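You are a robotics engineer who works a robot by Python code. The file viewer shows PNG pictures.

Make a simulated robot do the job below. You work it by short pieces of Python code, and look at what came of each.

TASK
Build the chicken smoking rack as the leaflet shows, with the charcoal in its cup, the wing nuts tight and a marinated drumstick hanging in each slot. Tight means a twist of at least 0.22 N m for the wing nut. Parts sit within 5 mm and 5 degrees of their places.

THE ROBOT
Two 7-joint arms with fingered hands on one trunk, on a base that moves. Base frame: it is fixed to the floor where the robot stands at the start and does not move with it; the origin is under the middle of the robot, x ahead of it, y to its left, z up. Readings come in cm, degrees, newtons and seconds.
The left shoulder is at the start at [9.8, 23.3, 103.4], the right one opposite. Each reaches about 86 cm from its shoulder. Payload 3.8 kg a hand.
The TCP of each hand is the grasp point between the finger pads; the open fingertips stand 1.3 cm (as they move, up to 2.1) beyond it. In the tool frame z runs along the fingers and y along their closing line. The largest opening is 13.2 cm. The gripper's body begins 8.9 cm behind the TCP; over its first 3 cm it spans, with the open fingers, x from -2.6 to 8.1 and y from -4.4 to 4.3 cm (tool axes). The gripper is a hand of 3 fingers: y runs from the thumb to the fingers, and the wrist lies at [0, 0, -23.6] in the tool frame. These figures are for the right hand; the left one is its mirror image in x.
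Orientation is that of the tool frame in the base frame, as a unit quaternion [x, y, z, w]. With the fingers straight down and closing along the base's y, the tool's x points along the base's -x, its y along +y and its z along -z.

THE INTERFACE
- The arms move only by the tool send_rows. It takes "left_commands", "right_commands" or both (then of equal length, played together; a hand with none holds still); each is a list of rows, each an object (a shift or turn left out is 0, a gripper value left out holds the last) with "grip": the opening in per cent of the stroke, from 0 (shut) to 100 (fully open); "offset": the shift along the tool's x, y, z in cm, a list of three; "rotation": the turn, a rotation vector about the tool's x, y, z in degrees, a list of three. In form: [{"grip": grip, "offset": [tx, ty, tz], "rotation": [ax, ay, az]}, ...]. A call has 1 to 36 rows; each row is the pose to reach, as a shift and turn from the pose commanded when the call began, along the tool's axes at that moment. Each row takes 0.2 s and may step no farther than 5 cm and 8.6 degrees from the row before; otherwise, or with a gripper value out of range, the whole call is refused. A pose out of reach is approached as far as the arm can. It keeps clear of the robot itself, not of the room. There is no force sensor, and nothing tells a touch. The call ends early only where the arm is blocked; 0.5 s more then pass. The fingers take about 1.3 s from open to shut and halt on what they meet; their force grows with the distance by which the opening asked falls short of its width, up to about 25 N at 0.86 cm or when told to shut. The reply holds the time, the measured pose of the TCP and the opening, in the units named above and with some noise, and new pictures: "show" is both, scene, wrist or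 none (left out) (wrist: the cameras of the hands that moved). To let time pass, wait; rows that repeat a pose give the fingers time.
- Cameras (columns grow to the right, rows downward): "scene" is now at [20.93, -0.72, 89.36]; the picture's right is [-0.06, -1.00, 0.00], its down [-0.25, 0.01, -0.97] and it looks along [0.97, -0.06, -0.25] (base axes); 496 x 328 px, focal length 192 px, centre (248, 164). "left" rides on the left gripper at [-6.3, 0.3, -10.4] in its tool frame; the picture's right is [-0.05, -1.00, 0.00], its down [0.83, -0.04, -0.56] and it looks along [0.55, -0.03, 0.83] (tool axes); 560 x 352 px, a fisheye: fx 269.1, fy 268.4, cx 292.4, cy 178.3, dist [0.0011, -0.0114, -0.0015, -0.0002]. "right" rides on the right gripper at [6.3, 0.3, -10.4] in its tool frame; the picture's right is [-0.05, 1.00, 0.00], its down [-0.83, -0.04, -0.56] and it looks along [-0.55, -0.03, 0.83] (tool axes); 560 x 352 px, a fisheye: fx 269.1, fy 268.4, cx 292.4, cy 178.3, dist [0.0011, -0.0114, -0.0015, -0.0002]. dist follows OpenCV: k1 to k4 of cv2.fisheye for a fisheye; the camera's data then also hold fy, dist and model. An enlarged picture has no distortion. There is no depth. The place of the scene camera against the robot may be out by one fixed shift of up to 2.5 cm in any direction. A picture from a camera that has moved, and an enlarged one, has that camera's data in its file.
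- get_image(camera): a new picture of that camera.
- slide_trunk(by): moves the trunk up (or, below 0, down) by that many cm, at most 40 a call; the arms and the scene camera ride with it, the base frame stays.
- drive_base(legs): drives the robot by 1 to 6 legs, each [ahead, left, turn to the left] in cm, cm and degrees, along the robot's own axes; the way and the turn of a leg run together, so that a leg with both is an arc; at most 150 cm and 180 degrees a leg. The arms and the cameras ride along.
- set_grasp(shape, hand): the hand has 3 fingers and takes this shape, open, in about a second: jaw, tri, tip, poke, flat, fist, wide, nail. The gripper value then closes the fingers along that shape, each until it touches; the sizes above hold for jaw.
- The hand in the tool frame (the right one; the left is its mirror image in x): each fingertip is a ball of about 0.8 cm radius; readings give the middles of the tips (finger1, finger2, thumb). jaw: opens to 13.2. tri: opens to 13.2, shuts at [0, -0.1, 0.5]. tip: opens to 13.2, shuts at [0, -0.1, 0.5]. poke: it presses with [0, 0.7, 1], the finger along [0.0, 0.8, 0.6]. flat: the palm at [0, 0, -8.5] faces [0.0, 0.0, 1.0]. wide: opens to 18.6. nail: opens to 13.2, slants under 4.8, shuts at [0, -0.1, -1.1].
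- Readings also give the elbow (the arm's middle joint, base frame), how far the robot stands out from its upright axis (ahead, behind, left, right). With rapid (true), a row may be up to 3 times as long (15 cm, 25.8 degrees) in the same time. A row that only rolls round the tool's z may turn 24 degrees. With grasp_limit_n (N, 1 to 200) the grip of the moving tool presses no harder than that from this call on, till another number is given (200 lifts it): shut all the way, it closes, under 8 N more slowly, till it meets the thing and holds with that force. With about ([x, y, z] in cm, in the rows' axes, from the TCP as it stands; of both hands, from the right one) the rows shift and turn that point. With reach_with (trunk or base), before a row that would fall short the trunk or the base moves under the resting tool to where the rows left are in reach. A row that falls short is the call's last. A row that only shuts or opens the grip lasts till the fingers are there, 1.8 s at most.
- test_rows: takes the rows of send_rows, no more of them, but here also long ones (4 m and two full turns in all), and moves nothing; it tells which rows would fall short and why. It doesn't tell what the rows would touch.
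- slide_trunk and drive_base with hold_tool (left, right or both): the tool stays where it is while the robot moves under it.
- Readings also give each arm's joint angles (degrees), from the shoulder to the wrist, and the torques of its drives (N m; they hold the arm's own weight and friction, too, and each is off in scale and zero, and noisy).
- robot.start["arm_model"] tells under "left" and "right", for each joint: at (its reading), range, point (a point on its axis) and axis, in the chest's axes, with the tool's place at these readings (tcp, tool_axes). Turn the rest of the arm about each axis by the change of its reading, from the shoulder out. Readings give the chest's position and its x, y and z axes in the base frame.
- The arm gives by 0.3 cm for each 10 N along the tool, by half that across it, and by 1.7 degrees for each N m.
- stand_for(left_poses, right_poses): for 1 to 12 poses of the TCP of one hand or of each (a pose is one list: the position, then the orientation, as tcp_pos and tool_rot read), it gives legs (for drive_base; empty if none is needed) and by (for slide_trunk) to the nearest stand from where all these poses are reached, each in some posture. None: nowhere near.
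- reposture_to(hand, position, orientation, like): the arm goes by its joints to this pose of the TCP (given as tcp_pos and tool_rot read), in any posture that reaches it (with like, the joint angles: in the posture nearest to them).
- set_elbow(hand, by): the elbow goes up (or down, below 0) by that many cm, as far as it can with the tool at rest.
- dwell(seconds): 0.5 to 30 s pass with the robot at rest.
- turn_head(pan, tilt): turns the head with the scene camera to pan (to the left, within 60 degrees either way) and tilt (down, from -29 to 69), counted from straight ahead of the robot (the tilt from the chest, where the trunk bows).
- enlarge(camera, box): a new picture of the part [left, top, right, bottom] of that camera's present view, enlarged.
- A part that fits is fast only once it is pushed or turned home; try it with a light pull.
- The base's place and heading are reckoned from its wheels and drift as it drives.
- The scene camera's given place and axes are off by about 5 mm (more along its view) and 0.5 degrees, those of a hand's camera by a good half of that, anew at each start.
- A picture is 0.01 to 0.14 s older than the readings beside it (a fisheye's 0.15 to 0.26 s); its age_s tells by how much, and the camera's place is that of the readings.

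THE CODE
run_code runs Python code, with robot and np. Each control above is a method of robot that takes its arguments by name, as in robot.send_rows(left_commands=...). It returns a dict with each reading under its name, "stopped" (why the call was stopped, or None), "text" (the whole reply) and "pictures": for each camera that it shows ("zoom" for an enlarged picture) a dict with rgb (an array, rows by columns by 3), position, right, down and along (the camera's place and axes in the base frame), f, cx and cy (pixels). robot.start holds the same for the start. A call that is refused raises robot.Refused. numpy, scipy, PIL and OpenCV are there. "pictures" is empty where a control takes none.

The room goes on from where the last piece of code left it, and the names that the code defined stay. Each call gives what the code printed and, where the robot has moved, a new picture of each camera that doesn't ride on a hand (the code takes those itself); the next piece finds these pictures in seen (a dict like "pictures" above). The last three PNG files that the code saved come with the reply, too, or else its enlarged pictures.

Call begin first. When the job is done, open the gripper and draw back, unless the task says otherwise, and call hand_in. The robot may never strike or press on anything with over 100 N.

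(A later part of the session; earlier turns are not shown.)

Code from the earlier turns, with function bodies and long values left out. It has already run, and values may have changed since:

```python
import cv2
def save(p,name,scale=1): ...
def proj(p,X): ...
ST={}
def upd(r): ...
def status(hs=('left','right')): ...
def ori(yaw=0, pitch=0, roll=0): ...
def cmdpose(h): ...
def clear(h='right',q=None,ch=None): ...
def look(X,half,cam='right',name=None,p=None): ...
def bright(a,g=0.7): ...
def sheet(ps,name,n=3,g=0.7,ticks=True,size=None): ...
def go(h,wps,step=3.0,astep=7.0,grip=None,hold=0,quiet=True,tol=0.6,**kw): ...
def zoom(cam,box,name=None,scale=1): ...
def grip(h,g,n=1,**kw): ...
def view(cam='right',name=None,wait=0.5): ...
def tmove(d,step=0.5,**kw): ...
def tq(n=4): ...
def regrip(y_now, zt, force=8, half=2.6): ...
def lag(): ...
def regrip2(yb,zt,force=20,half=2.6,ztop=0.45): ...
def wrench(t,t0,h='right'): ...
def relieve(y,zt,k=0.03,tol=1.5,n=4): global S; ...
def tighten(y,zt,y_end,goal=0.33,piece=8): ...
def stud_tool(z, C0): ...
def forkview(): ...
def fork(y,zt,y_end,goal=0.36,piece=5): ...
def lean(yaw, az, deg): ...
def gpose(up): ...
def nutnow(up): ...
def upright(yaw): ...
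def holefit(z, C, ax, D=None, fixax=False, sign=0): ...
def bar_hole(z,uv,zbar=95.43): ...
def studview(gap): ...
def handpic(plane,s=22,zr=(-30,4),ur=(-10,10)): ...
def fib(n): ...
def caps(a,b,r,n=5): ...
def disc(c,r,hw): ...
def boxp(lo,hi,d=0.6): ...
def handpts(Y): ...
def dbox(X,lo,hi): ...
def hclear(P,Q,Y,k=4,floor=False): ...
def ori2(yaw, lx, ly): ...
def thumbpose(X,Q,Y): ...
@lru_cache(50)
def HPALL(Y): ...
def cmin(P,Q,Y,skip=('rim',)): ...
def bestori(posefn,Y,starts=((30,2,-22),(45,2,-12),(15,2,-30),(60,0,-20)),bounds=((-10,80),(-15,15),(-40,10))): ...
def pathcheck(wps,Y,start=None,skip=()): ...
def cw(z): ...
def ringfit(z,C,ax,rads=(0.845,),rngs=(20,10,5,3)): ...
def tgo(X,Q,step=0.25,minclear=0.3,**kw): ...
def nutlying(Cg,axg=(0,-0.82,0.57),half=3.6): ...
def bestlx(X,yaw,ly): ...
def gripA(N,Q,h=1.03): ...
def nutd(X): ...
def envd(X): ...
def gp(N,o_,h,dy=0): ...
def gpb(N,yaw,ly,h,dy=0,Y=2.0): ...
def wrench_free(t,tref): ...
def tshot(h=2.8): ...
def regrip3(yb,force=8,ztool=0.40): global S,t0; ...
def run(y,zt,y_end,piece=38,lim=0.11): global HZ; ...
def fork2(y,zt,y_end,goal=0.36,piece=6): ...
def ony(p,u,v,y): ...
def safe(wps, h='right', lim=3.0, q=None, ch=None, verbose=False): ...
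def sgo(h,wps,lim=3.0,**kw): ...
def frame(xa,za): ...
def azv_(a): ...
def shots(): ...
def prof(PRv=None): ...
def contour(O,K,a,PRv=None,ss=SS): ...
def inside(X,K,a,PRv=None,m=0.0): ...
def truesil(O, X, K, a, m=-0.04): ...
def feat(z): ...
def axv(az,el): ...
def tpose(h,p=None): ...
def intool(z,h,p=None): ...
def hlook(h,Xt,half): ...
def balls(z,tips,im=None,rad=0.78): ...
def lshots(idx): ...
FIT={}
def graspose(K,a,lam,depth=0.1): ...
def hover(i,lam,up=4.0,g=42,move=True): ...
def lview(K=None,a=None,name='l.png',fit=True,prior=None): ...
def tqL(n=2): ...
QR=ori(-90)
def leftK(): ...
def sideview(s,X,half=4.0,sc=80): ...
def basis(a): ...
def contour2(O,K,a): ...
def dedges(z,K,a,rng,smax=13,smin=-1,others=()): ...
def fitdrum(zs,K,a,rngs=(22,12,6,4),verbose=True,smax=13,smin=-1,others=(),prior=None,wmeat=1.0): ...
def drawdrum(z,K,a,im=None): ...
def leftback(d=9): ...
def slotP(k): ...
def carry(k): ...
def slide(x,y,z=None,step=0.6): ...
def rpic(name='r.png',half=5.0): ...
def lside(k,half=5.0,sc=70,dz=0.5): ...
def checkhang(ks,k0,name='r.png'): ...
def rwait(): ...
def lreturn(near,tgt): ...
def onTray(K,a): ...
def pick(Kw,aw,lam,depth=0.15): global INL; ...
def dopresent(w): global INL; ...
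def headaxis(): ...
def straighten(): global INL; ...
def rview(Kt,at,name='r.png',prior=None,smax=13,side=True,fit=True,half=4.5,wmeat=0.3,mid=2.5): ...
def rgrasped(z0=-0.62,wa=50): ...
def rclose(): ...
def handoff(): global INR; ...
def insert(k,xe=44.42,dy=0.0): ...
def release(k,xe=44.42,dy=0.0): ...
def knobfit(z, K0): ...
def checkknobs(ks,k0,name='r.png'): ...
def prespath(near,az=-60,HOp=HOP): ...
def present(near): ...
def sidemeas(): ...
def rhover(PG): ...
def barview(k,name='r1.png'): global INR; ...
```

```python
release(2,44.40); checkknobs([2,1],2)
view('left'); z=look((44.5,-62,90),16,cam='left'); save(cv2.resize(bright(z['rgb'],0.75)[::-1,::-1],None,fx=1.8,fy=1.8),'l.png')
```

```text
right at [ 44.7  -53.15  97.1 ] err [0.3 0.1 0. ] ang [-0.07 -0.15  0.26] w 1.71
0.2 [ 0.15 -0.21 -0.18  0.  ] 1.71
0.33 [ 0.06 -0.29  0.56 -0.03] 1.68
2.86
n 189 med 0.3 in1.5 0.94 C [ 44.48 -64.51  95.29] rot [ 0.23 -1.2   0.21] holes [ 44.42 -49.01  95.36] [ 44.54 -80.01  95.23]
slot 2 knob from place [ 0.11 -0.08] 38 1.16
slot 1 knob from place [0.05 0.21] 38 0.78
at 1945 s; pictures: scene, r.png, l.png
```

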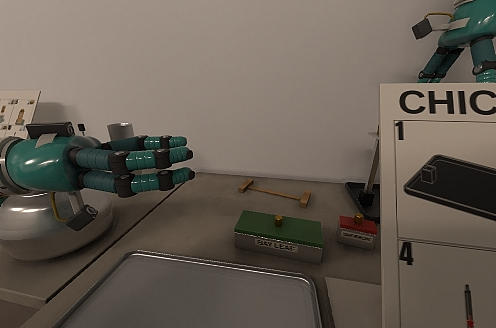

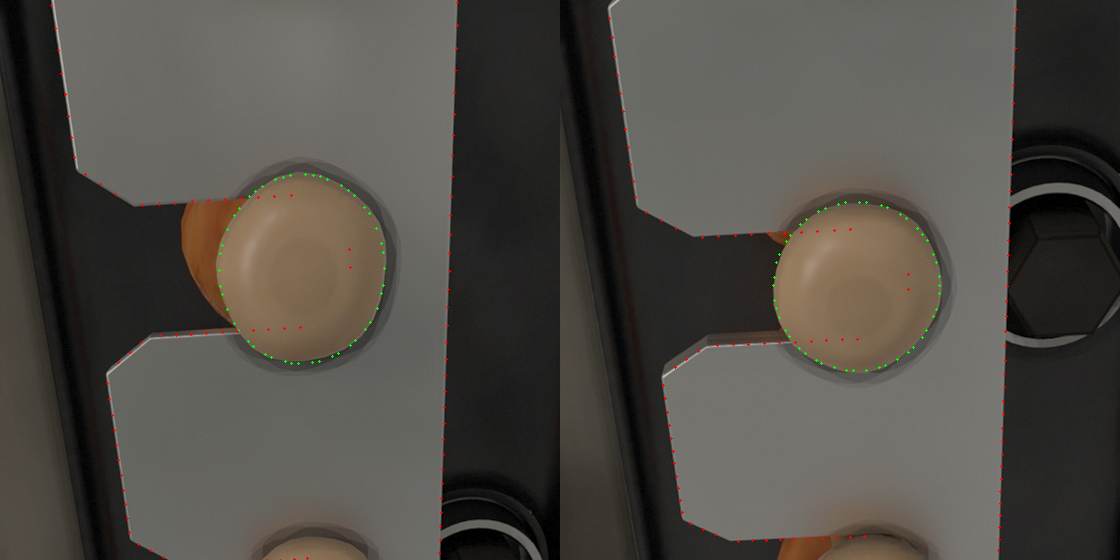

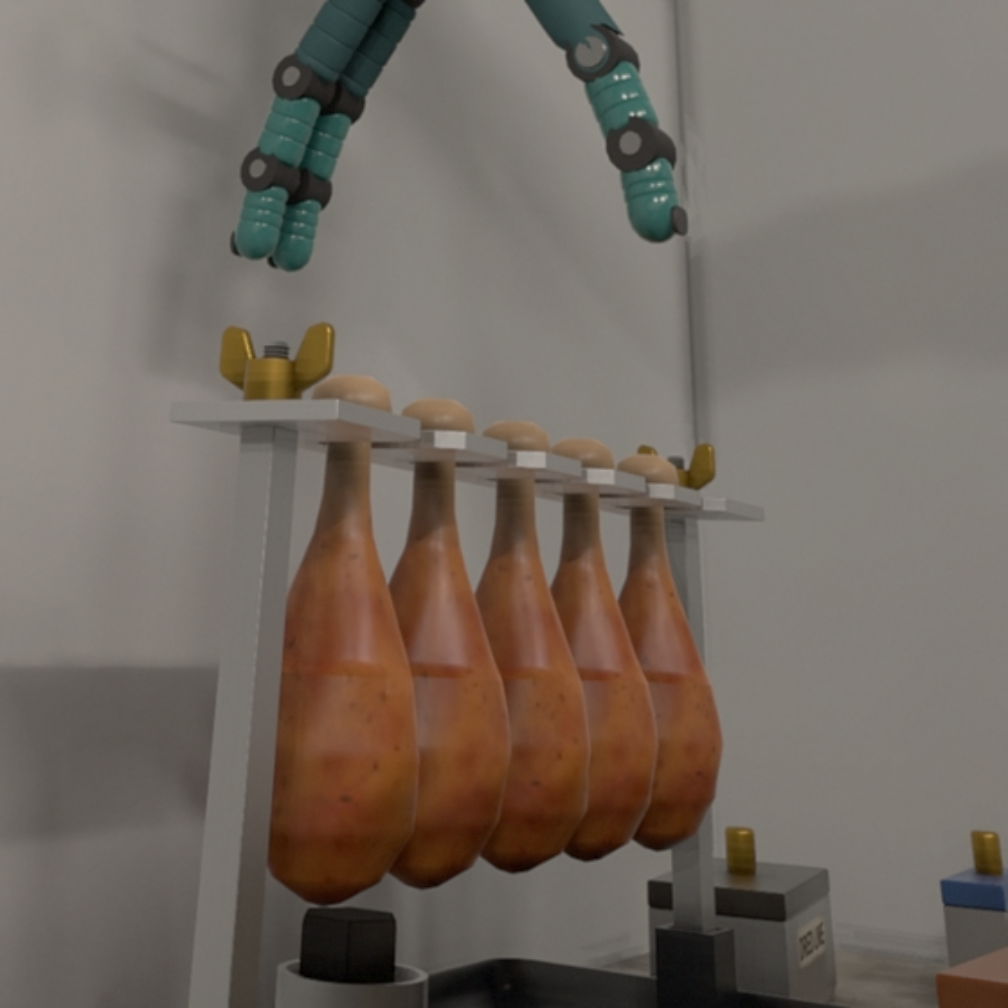

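```python
yk=slotP(-2)[1]
sgo('right',[((44.4,yk,102),QR)],grip=30,hold=2)
sgo('right',[((44.4,yk,98.5),QR),((44.4,yk,97.1),QR)],step=0.8,hold=1); print(ST['right_grip_width'],ST['right_fingertips'])
za=rpic(); t0=tq(2)
slide(44.9,yk,97.1,step=0.25); zb=rpic(); print(wrench(tq(2),t0))
sheet([za,zb],'r.png',2,0.7)
```

```text
right at [ 44.66 -75.75 102.22] err [ 0.26 -0.06  0.22] ang [-0.07 -0.15  0.26] w 4.0
3.95 [[1.19, 2.84, 0.47], [-1.18, 2.87, 0.52], [-0.03, -2.87, 0.38]]
[ 0.1  -0.2   0.91  0.01]
at 1953 s; pictures: scene, r.png
```

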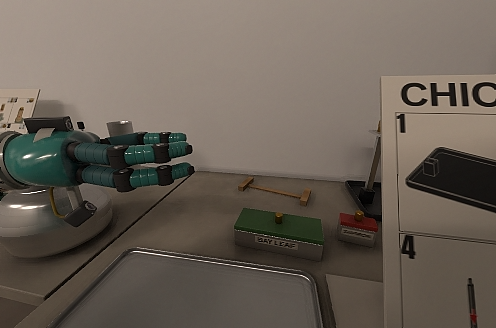

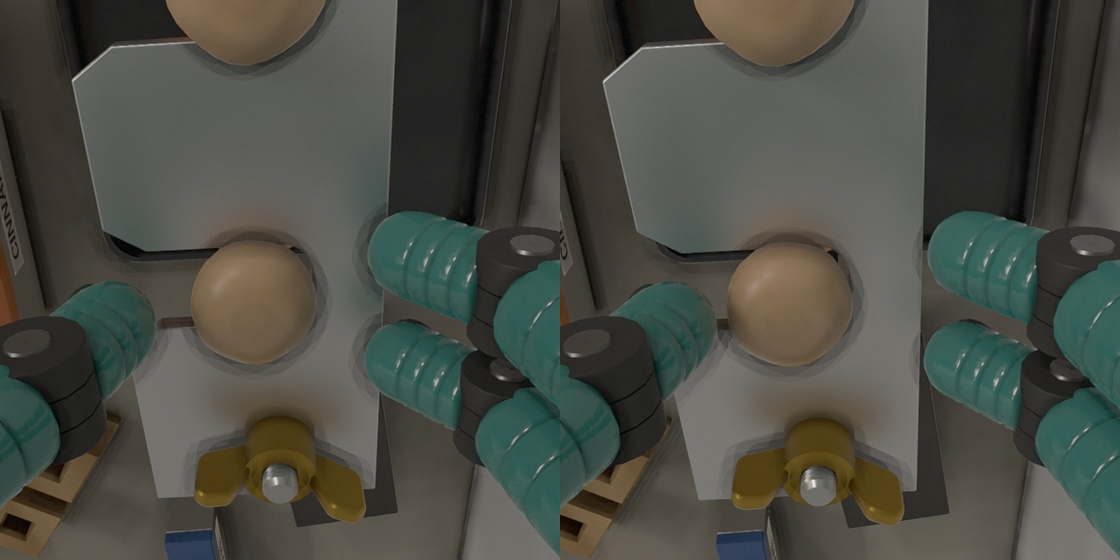

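```python
zs=[]
for x in (45.2,45.35,45.5):
    slide(x,yk,97.1,step=0.15); zs.append(rpic()); f=wrench(tq(1),t0); print(x,f)
    if f[0]>3: break
sheet(zs,'r.png',3,0.7)
```

```text
45.2 [ 0.29 -0.03  0.57 -0.03]
45.35 [0.38 0.13 0.69 0.  ]
45.5 [ 0.42 -0.06  0.32 -0.02]
at 1958 s; pictures: scene, r.png
```

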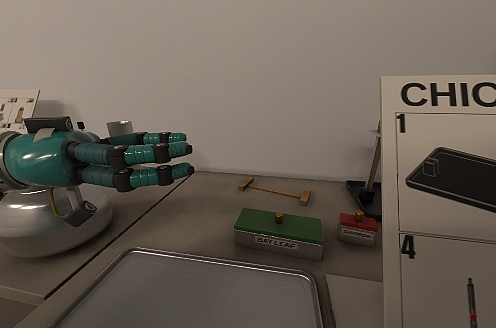

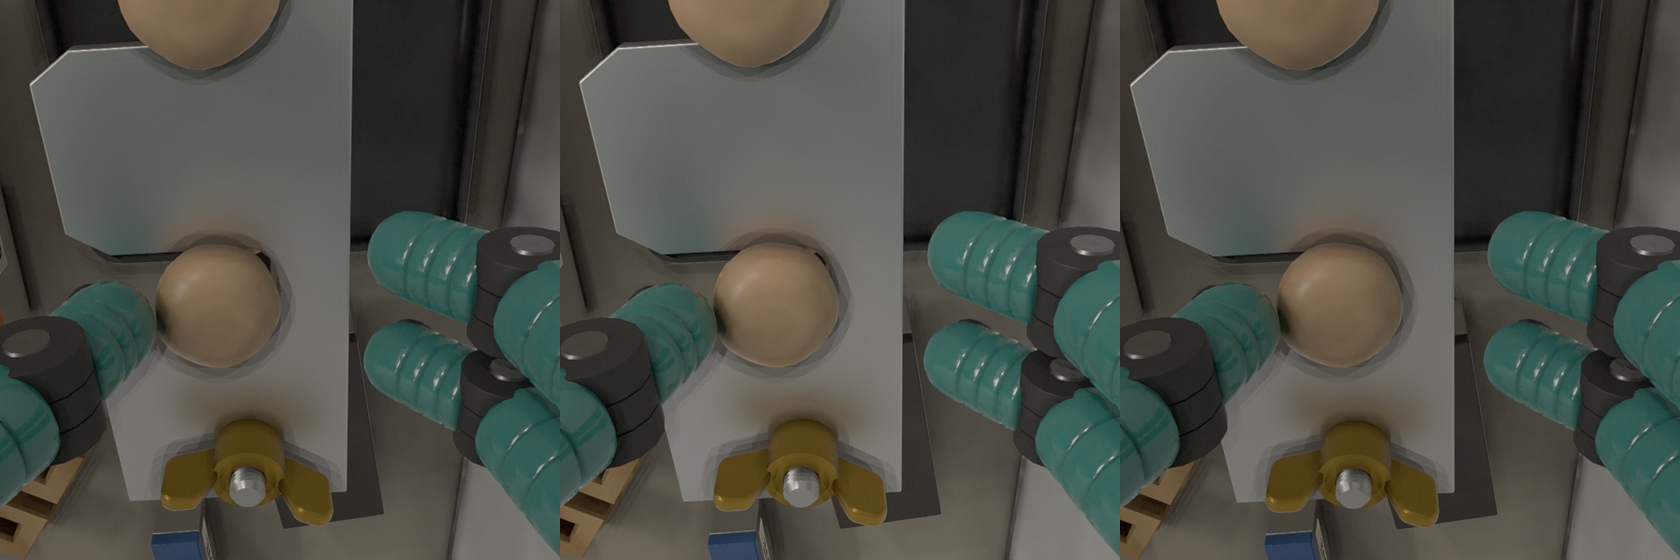

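```python
slide(44.6,yk,97.1,step=0.3); go('right',[((44.6,yk,100.5),QR)],step=0.8); grip('right',100)
checkknobs([-1,-2],-2,'r.png'); checkknobs([1,0,-1],0,'r1.png')
```

```text
n 180 med 0.26 in1.5 0.96 C [ 44.48 -64.55  95.35] rot [-0.41 -0.52  0.25] holes [ 44.41 -49.05  95.24] [ 44.54 -80.05  95.46]
slot -1 knob from place [-0.08 -0.05] 8 1.18
slot -2 knob from place [ 0.07 -0.03] 38 1.19
n 201 med 0.47 in1.5 0.89 C [ 44.41 -64.53  95.39] rot [ 0.03 -1.98  0.29] holes [ 44.34 -49.03  95.39] [ 44.49 -80.03  95.38]
slot 1 knob from place [-0.14  0.13] 8 1.88
slot 0 knob from place [ 0.11 -0.19] 37 1.0
slot -1 knob from place [-0.03  0.1 ] 40 1.14
at 1965 s; pictures: scene, r.png, r1.png
```

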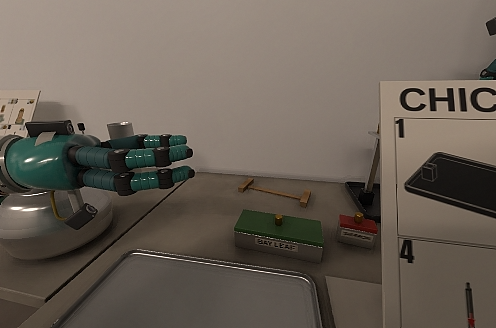

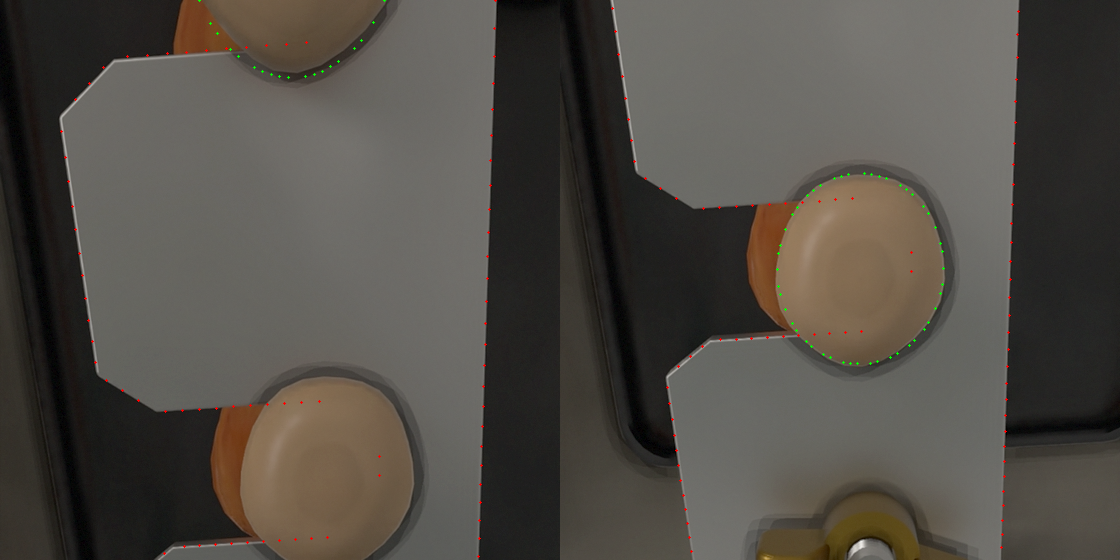

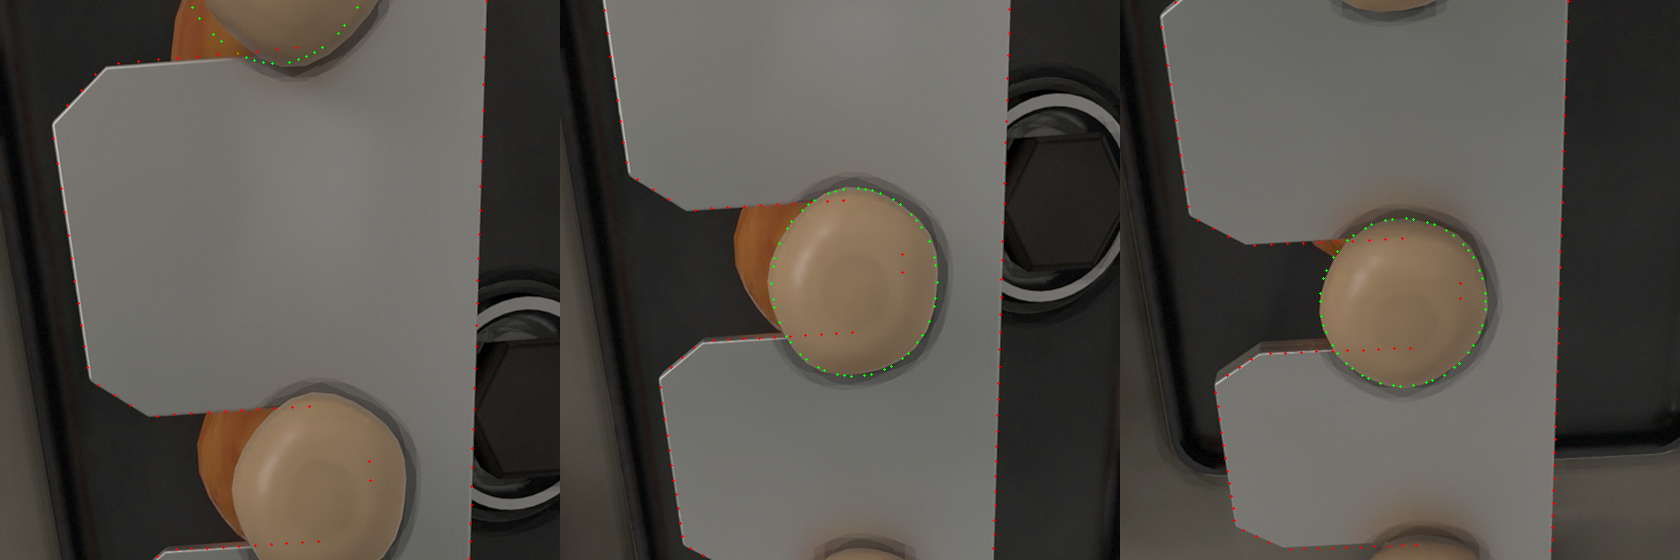

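```python
w=[((40,-66,105),QR),((35,-64.5,105),ori(-45)),((34,-64.5,103),ori(0)),((34.5,-64.5,96),ori(0))]
safe(w,verbose=True,lim=2.5)
sgo('right',w[:3],lim=2.5); p=view('right','r.png'); print(clear('right'))
```

```text
[ 40 -66 105] [ 110.   96. -103.   77.  109.  -88.   25.] [19.9 19.9 17.2 21.3] elbow [ 11.9 -76.2 128.9]
[ 35.  -64.5 105. ] [ 111.  103. -101.   92.  107.  -88.  -11.] [21.  19.8 12.2 13.4] elbow [  8.8 -79.  128.8]
[ 34.  -64.5 103. ] [ 109.  105. -101.   96.  107.  -85.  -54.] [20.9 18.7 11.2 10. ] elbow [  8.2 -79.6 128.5]
[ 34.5 -64.5  96. ] [ 102.  102. -106.   97.  106.  -73.  -54.] [19.6 14.8 11.7  7.1] elbow [  9.5 -78.9 127.5]
[20.91 18.74 11.22 10.05]
at 1969 s; pictures: scene, r.png
```

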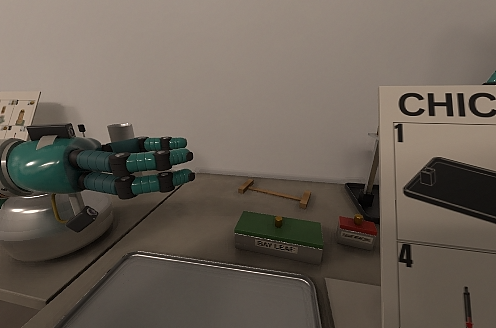

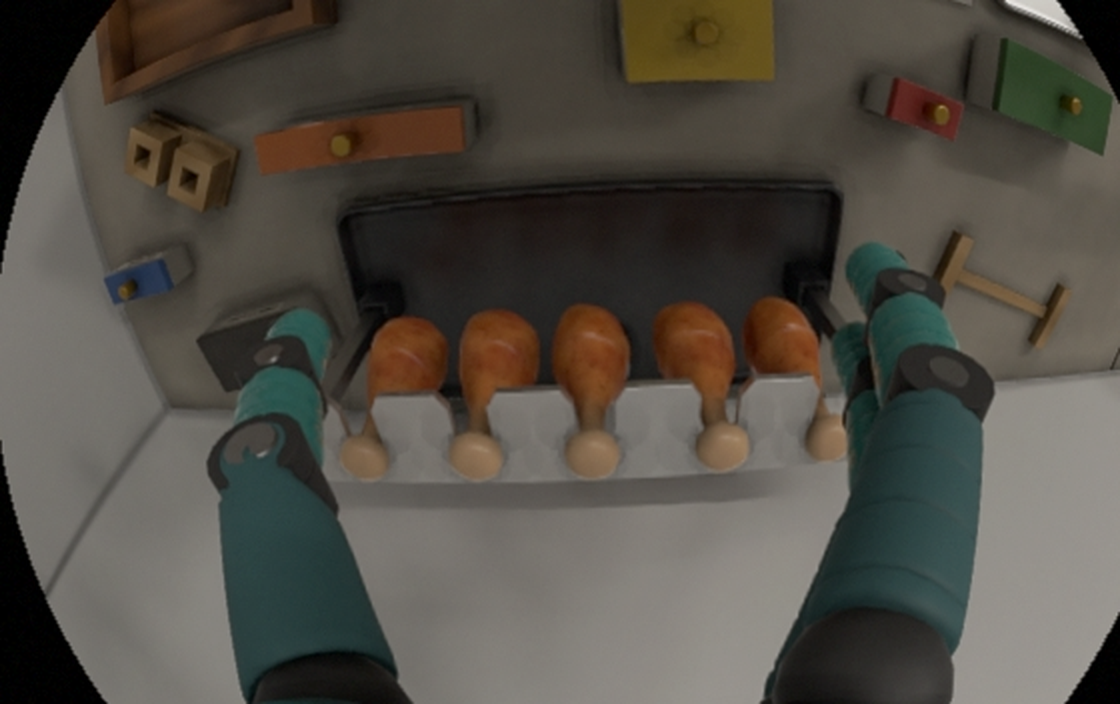

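```python
ZF={k:[] for k in range(-2,3)}
def shotsF():
    view('right')
    for k in ZF: ZF[k].append(cw(look(slotP(k)+[0,0,-4],7.0)))
shotsF(); sgo('right',[((34,-64.5,97),ori(0))],lim=2.5,hold=1); shotsF()
ims=[]
for k in range(2,-3,-1):
    S=slotP(k); oth=[(slotP(j)+[0,0,1.45],np.array([0,0,-1.])) for j in (k-1,k+1) if abs(j)<=2]
    K,a=fitdrum(ZF[k],S+[0,0,1.45],[0,0,-1.],rngs=(16,10,6,4),others=oth,verbose=False,prior=lambda K,a:[30*(K[2]-S[2]-1.45)])
    print(k,'knob',(K-S).round(2),'tilt x,y',np.degrees(a[:2]).round(1),FIT); ims.append([drawdrum(z,K,a)[::-1,::-1] for z in ZF[k]])
sheet([i[j] for j in range(2) for i in ims],'s.png',5,1.0,size=330)
```

```text
2 knob [ 0.18 -0.17  1.37] tilt x,y [-1.5  0.9] {'n': 131, 'med': 1.0867840409707499}
1 knob [0.19 0.16 1.3 ] tilt x,y [-0.2 -0.9] {'n': 241, 'med': 0.7336297347231838}
0 knob [ 0.22 -0.2   1.31] tilt x,y [-1.3 -1.4] {'n': 239, 'med': 0.8325836409987325}
-1 knob [0.02 0.03 1.37] tilt x,y [ 0.2 -0. ] {'n': 269, 'med': 1.057274229239372}
-2 knob [0.   0.05 1.46] tilt x,y [ 0.4 -0.4] {'n': 197, 'med': 1.076032322670171}
at 1971 s; pictures: scene, s.png
```

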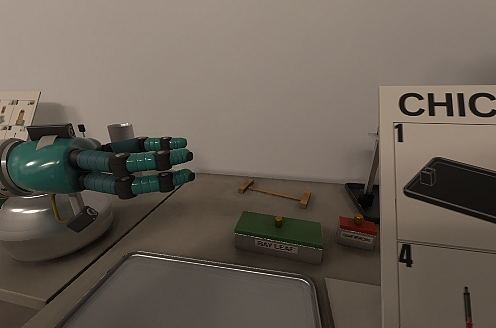

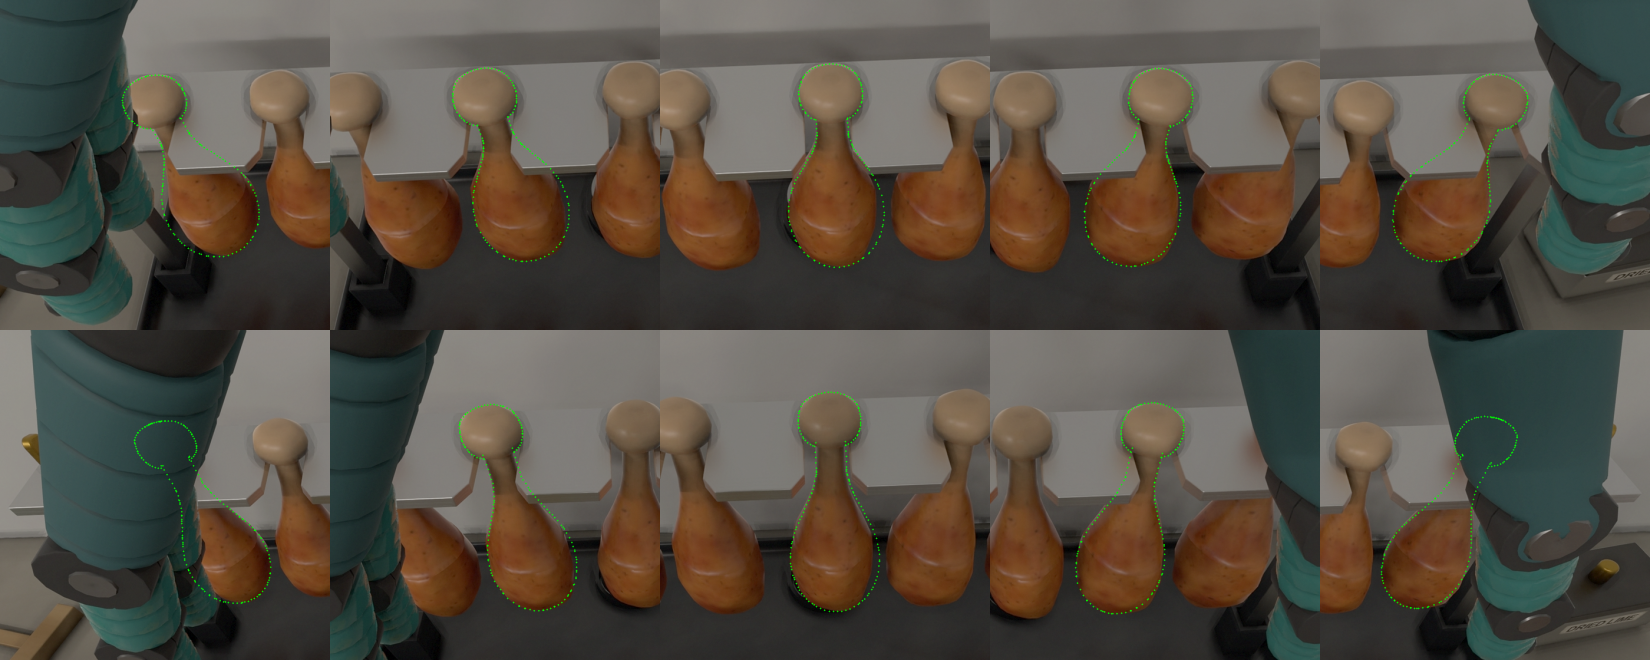

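```python
sgo('right',[((35,-64.5,108),ori(0)),((35,-55,111),ori(-45)),((33,-44,112),QR)],lim=2.5,step=3)
r=upd(robot.turn_head(pan=-60,tilt=25)); s=view('scene','s0.png',wait=0.5)
status()
```

```text
t 1977.3 base [-23.76 -34.94] 25.1 chest [-24.62 -35.45 117.7 ] trunk [-47.1, 1.0]
left [ 21.36 -15.1   96.72] x [-0.   -0.01  1.  ] y [-0.87 -0.5  -0.01] z [ 0.5  -0.87 -0.  ] w 8.3 jaw
   q [42.5, 35.5, -34.4, 86.1, -47.4, 48.4, 6.2] elbow [-20.23   9.4   96.52] tq [12.52, 3.37, 5.24, 6.31, 0.42, -0.08, 0.2]
right [ 32.95 -44.01 112.04] x [-0.  1. -0.] y [ 1.  0. -0.] z [-0. -0. -1.] w 13.22 jaw
   q [115.9, 78.8, -91.5, 90.7, 112.6, -94.0, 59.9] elbow [ 16.18 -68.58 132.56] tq [13.53, 1.06, 5.45, -1.79, -0.11, -0.04, 0.0]
at 1977 s; pictures: scene, s0.png
```

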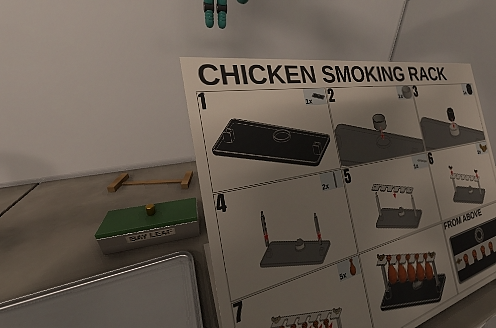

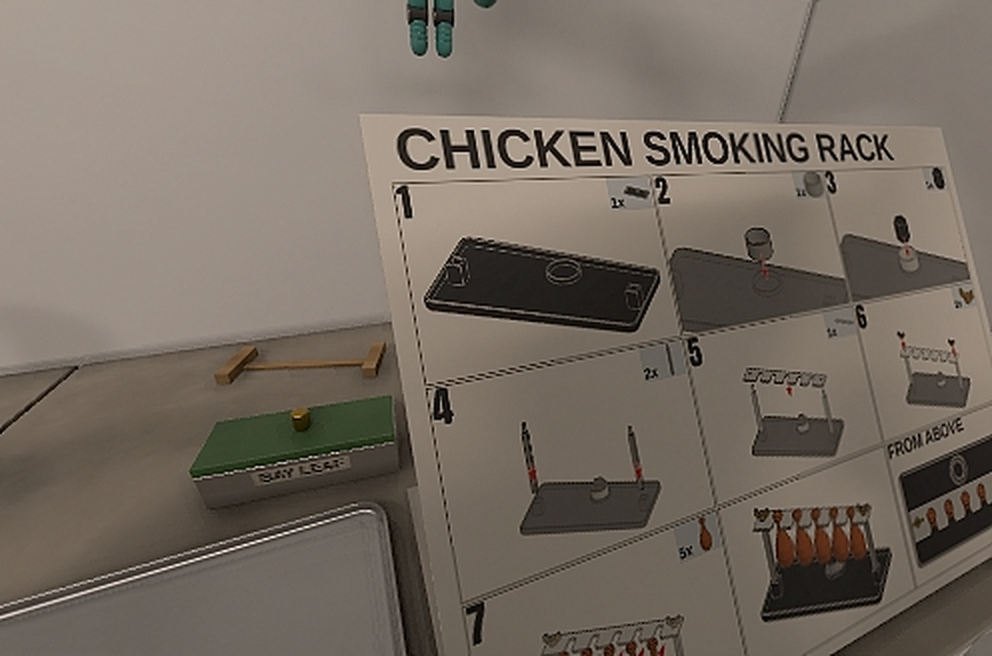

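```python
r=upd(robot.turn_head(pan=-60,tilt=38)); s=view('scene',wait=0.5)
def leafrect(s,yr,tr,sc=28):
    # picture of the leaflet's plane
    o=np.array([2.5,0,78.3]); u=np.array([15.8,0,26.2]); u/=np.linalg.norm(u)
    ys=yr[1]-(np.arange(int((yr[1]-yr[0])*sc))+.5)/sc; ts=tr[1]-(np.arange(int((tr[1]-tr[0])*sc))+.5)/sc
    X=o+ts[:,None,None]*u+ys[None,:,None]*np.array([0,1.,0]); uv=proj(s,X).astype(np.float32)
    return bright(cv2.remap(s['rgb'],uv[...,0]-.5,uv[...,1]-.5,cv2.INTER_CUBIC),0.6)
u=np.array([15.8,0,26.2]); u/=np.linalg.norm(u); ims=[]
for yc in (-43,-57,-70):
    X=np.array([2.5,yc,78.3])+6*u; uv=proj(s,np.array([X+dy*np.array([0,1.,0])+dt*u for dy in(-7,7) for dt in (-6,6)]))
    box=[max(0,uv[:,0].min()),max(0,uv[:,1].min()),min(496,uv[:,0].max()),min(328,uv[:,1].max())]; print(np.round(box))
    ims.append(leafrect(zoom('scene',box),(yc-7,yc+7),(0,12),40))
save(np.hstack(ims),'s.png')
```

```text
[220. 170. 349. 311.]
[338. 147. 425. 263.]
[416. 131. 480. 231.]
at 1979 s; pictures: scene, s.png
```

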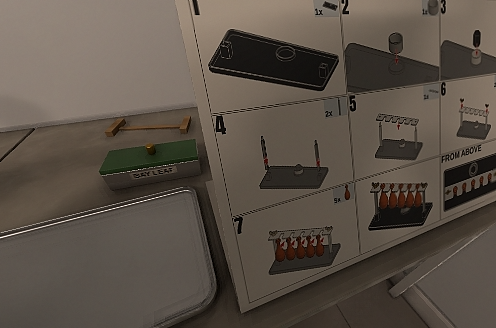

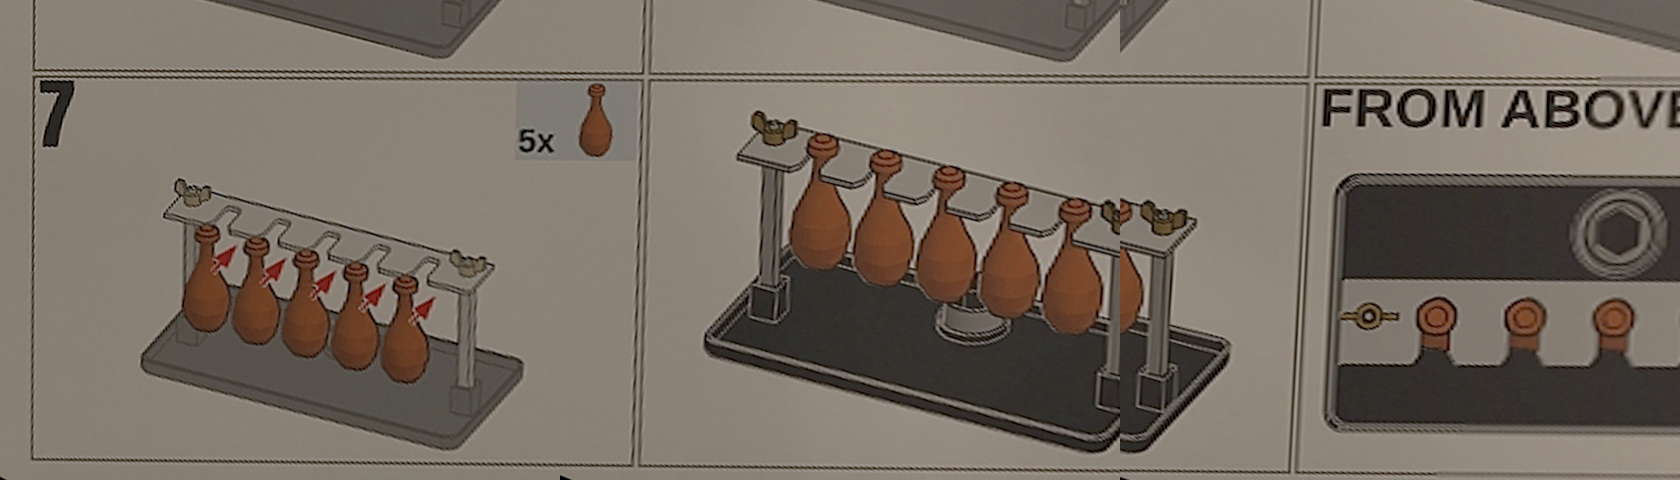

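```python
sgo('right',[((38,-56,116),QR)],lim=2.5); p=view('right'); z=look((44,-64,88),22); top=bright(z['rgb'],0.7)
sgo('right',[((33,-40,117),QR),((27,-32,118),QR)],lim=2.5,grip=100)
P,Q=cmdpose('left'); sgo('left',[(P-5*Q.apply([0,0,1.])+[0,0,3],Q)],grip=100,step=2,grasp_limit_n=200)
upd(robot.turn_head(pan=-20,tilt=20)); upd(robot.dwell(seconds=5))
view('left'); z=look((44.5,-62,87),17,cam='left'); side=bright(z['rgb'],0.75)[::-1,::-1]
save(np.hstack([cv2.resize(top,(int(800*top.shape[1]/top.shape[0]),800)),cv2.resize(side,(int(800*side.shape[1]/side.shape[0]),800))]),'f.png'); status()
```

```text
left at [ 18.67 -10.76  99.75] err [-0.33  0.11 -0.25] ang [ 0.18  0.06 -0.02] w 13.2
t 1991.8 base [-23.76 -34.94] 25.1 chest [-24.35 -35.52 117.59] trunk [-47.1, 1.0]
left [ 18.7  -10.77  99.76] x [-0.   -0.01  1.  ] y [-0.87 -0.5  -0.01] z [ 0.5  -0.87 -0.  ] w 13.2 jaw
   q [41.1, 42.9, -30.2, 91.1, -44.1, 51.1, 8.9] elbow [-22.87  11.95  98.13] tq [12.0, 4.62, 5.88, 5.61, 0.45, -0.1, 0.22]
right [ 27.02 -31.94 117.88] x [-0.  1.  0.] y [1. 0. 0.] z [ 0.  0. -1.] w 13.22 jaw
   q [125.6, 63.6, -89.0, 87.0, 119.3, -97.9, 74.8] elbow [ 17.3  -59.4  136.19] tq [14.88, 1.87, 5.19, -2.55, -0.06, -0.02, -0.07]
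at 1992 s; pictures: scene, f.png
```

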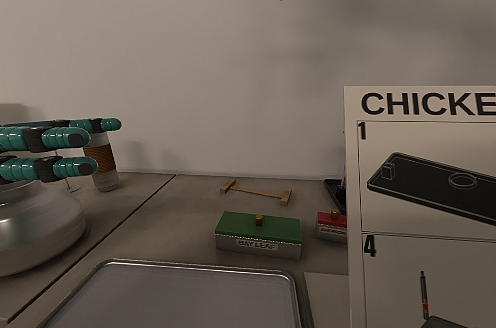

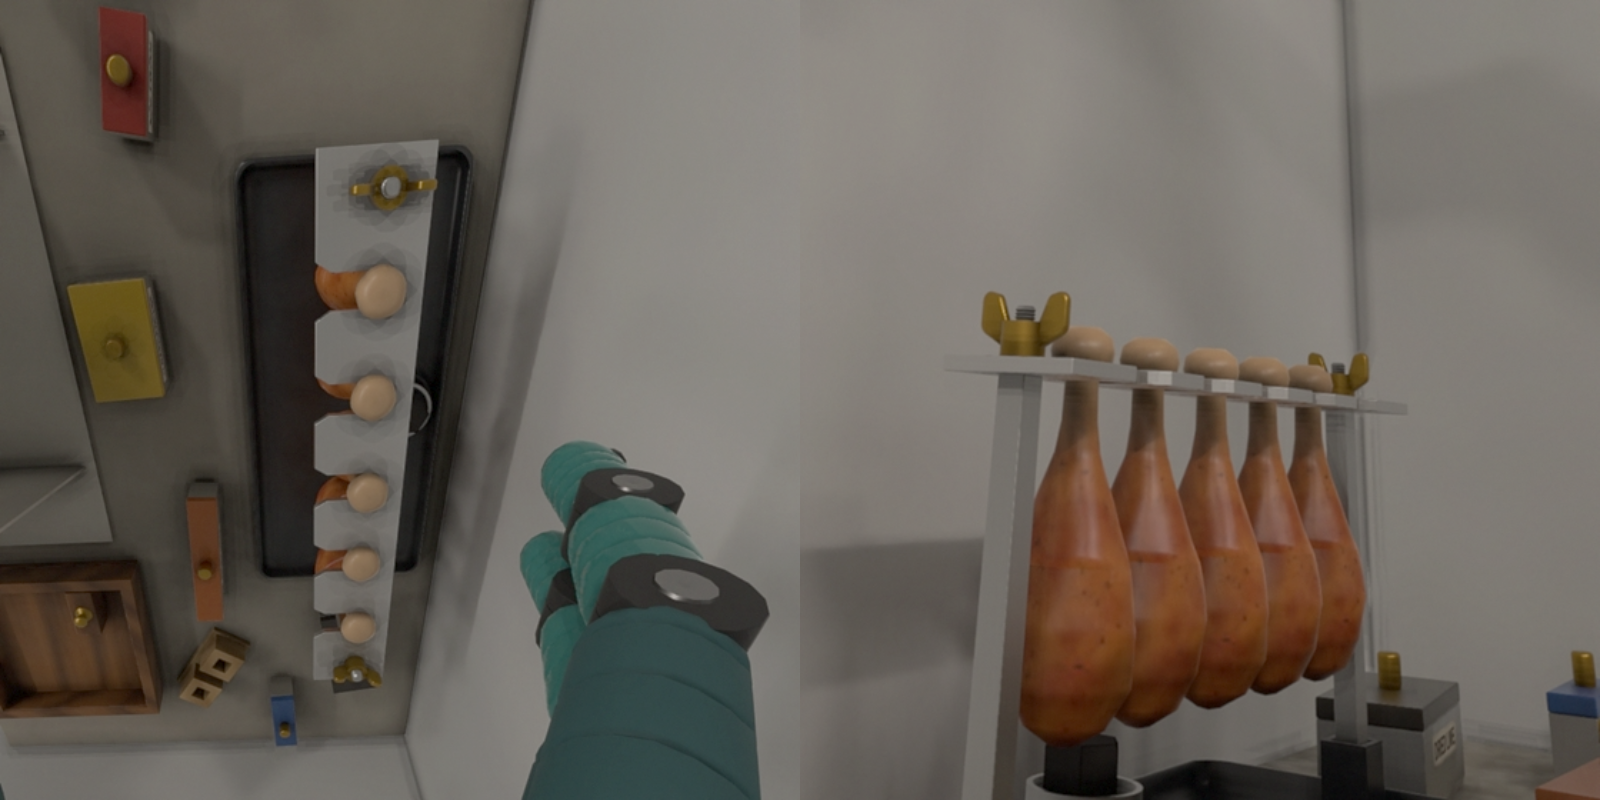

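Request:
hand_in()

```text
Handed in.
```

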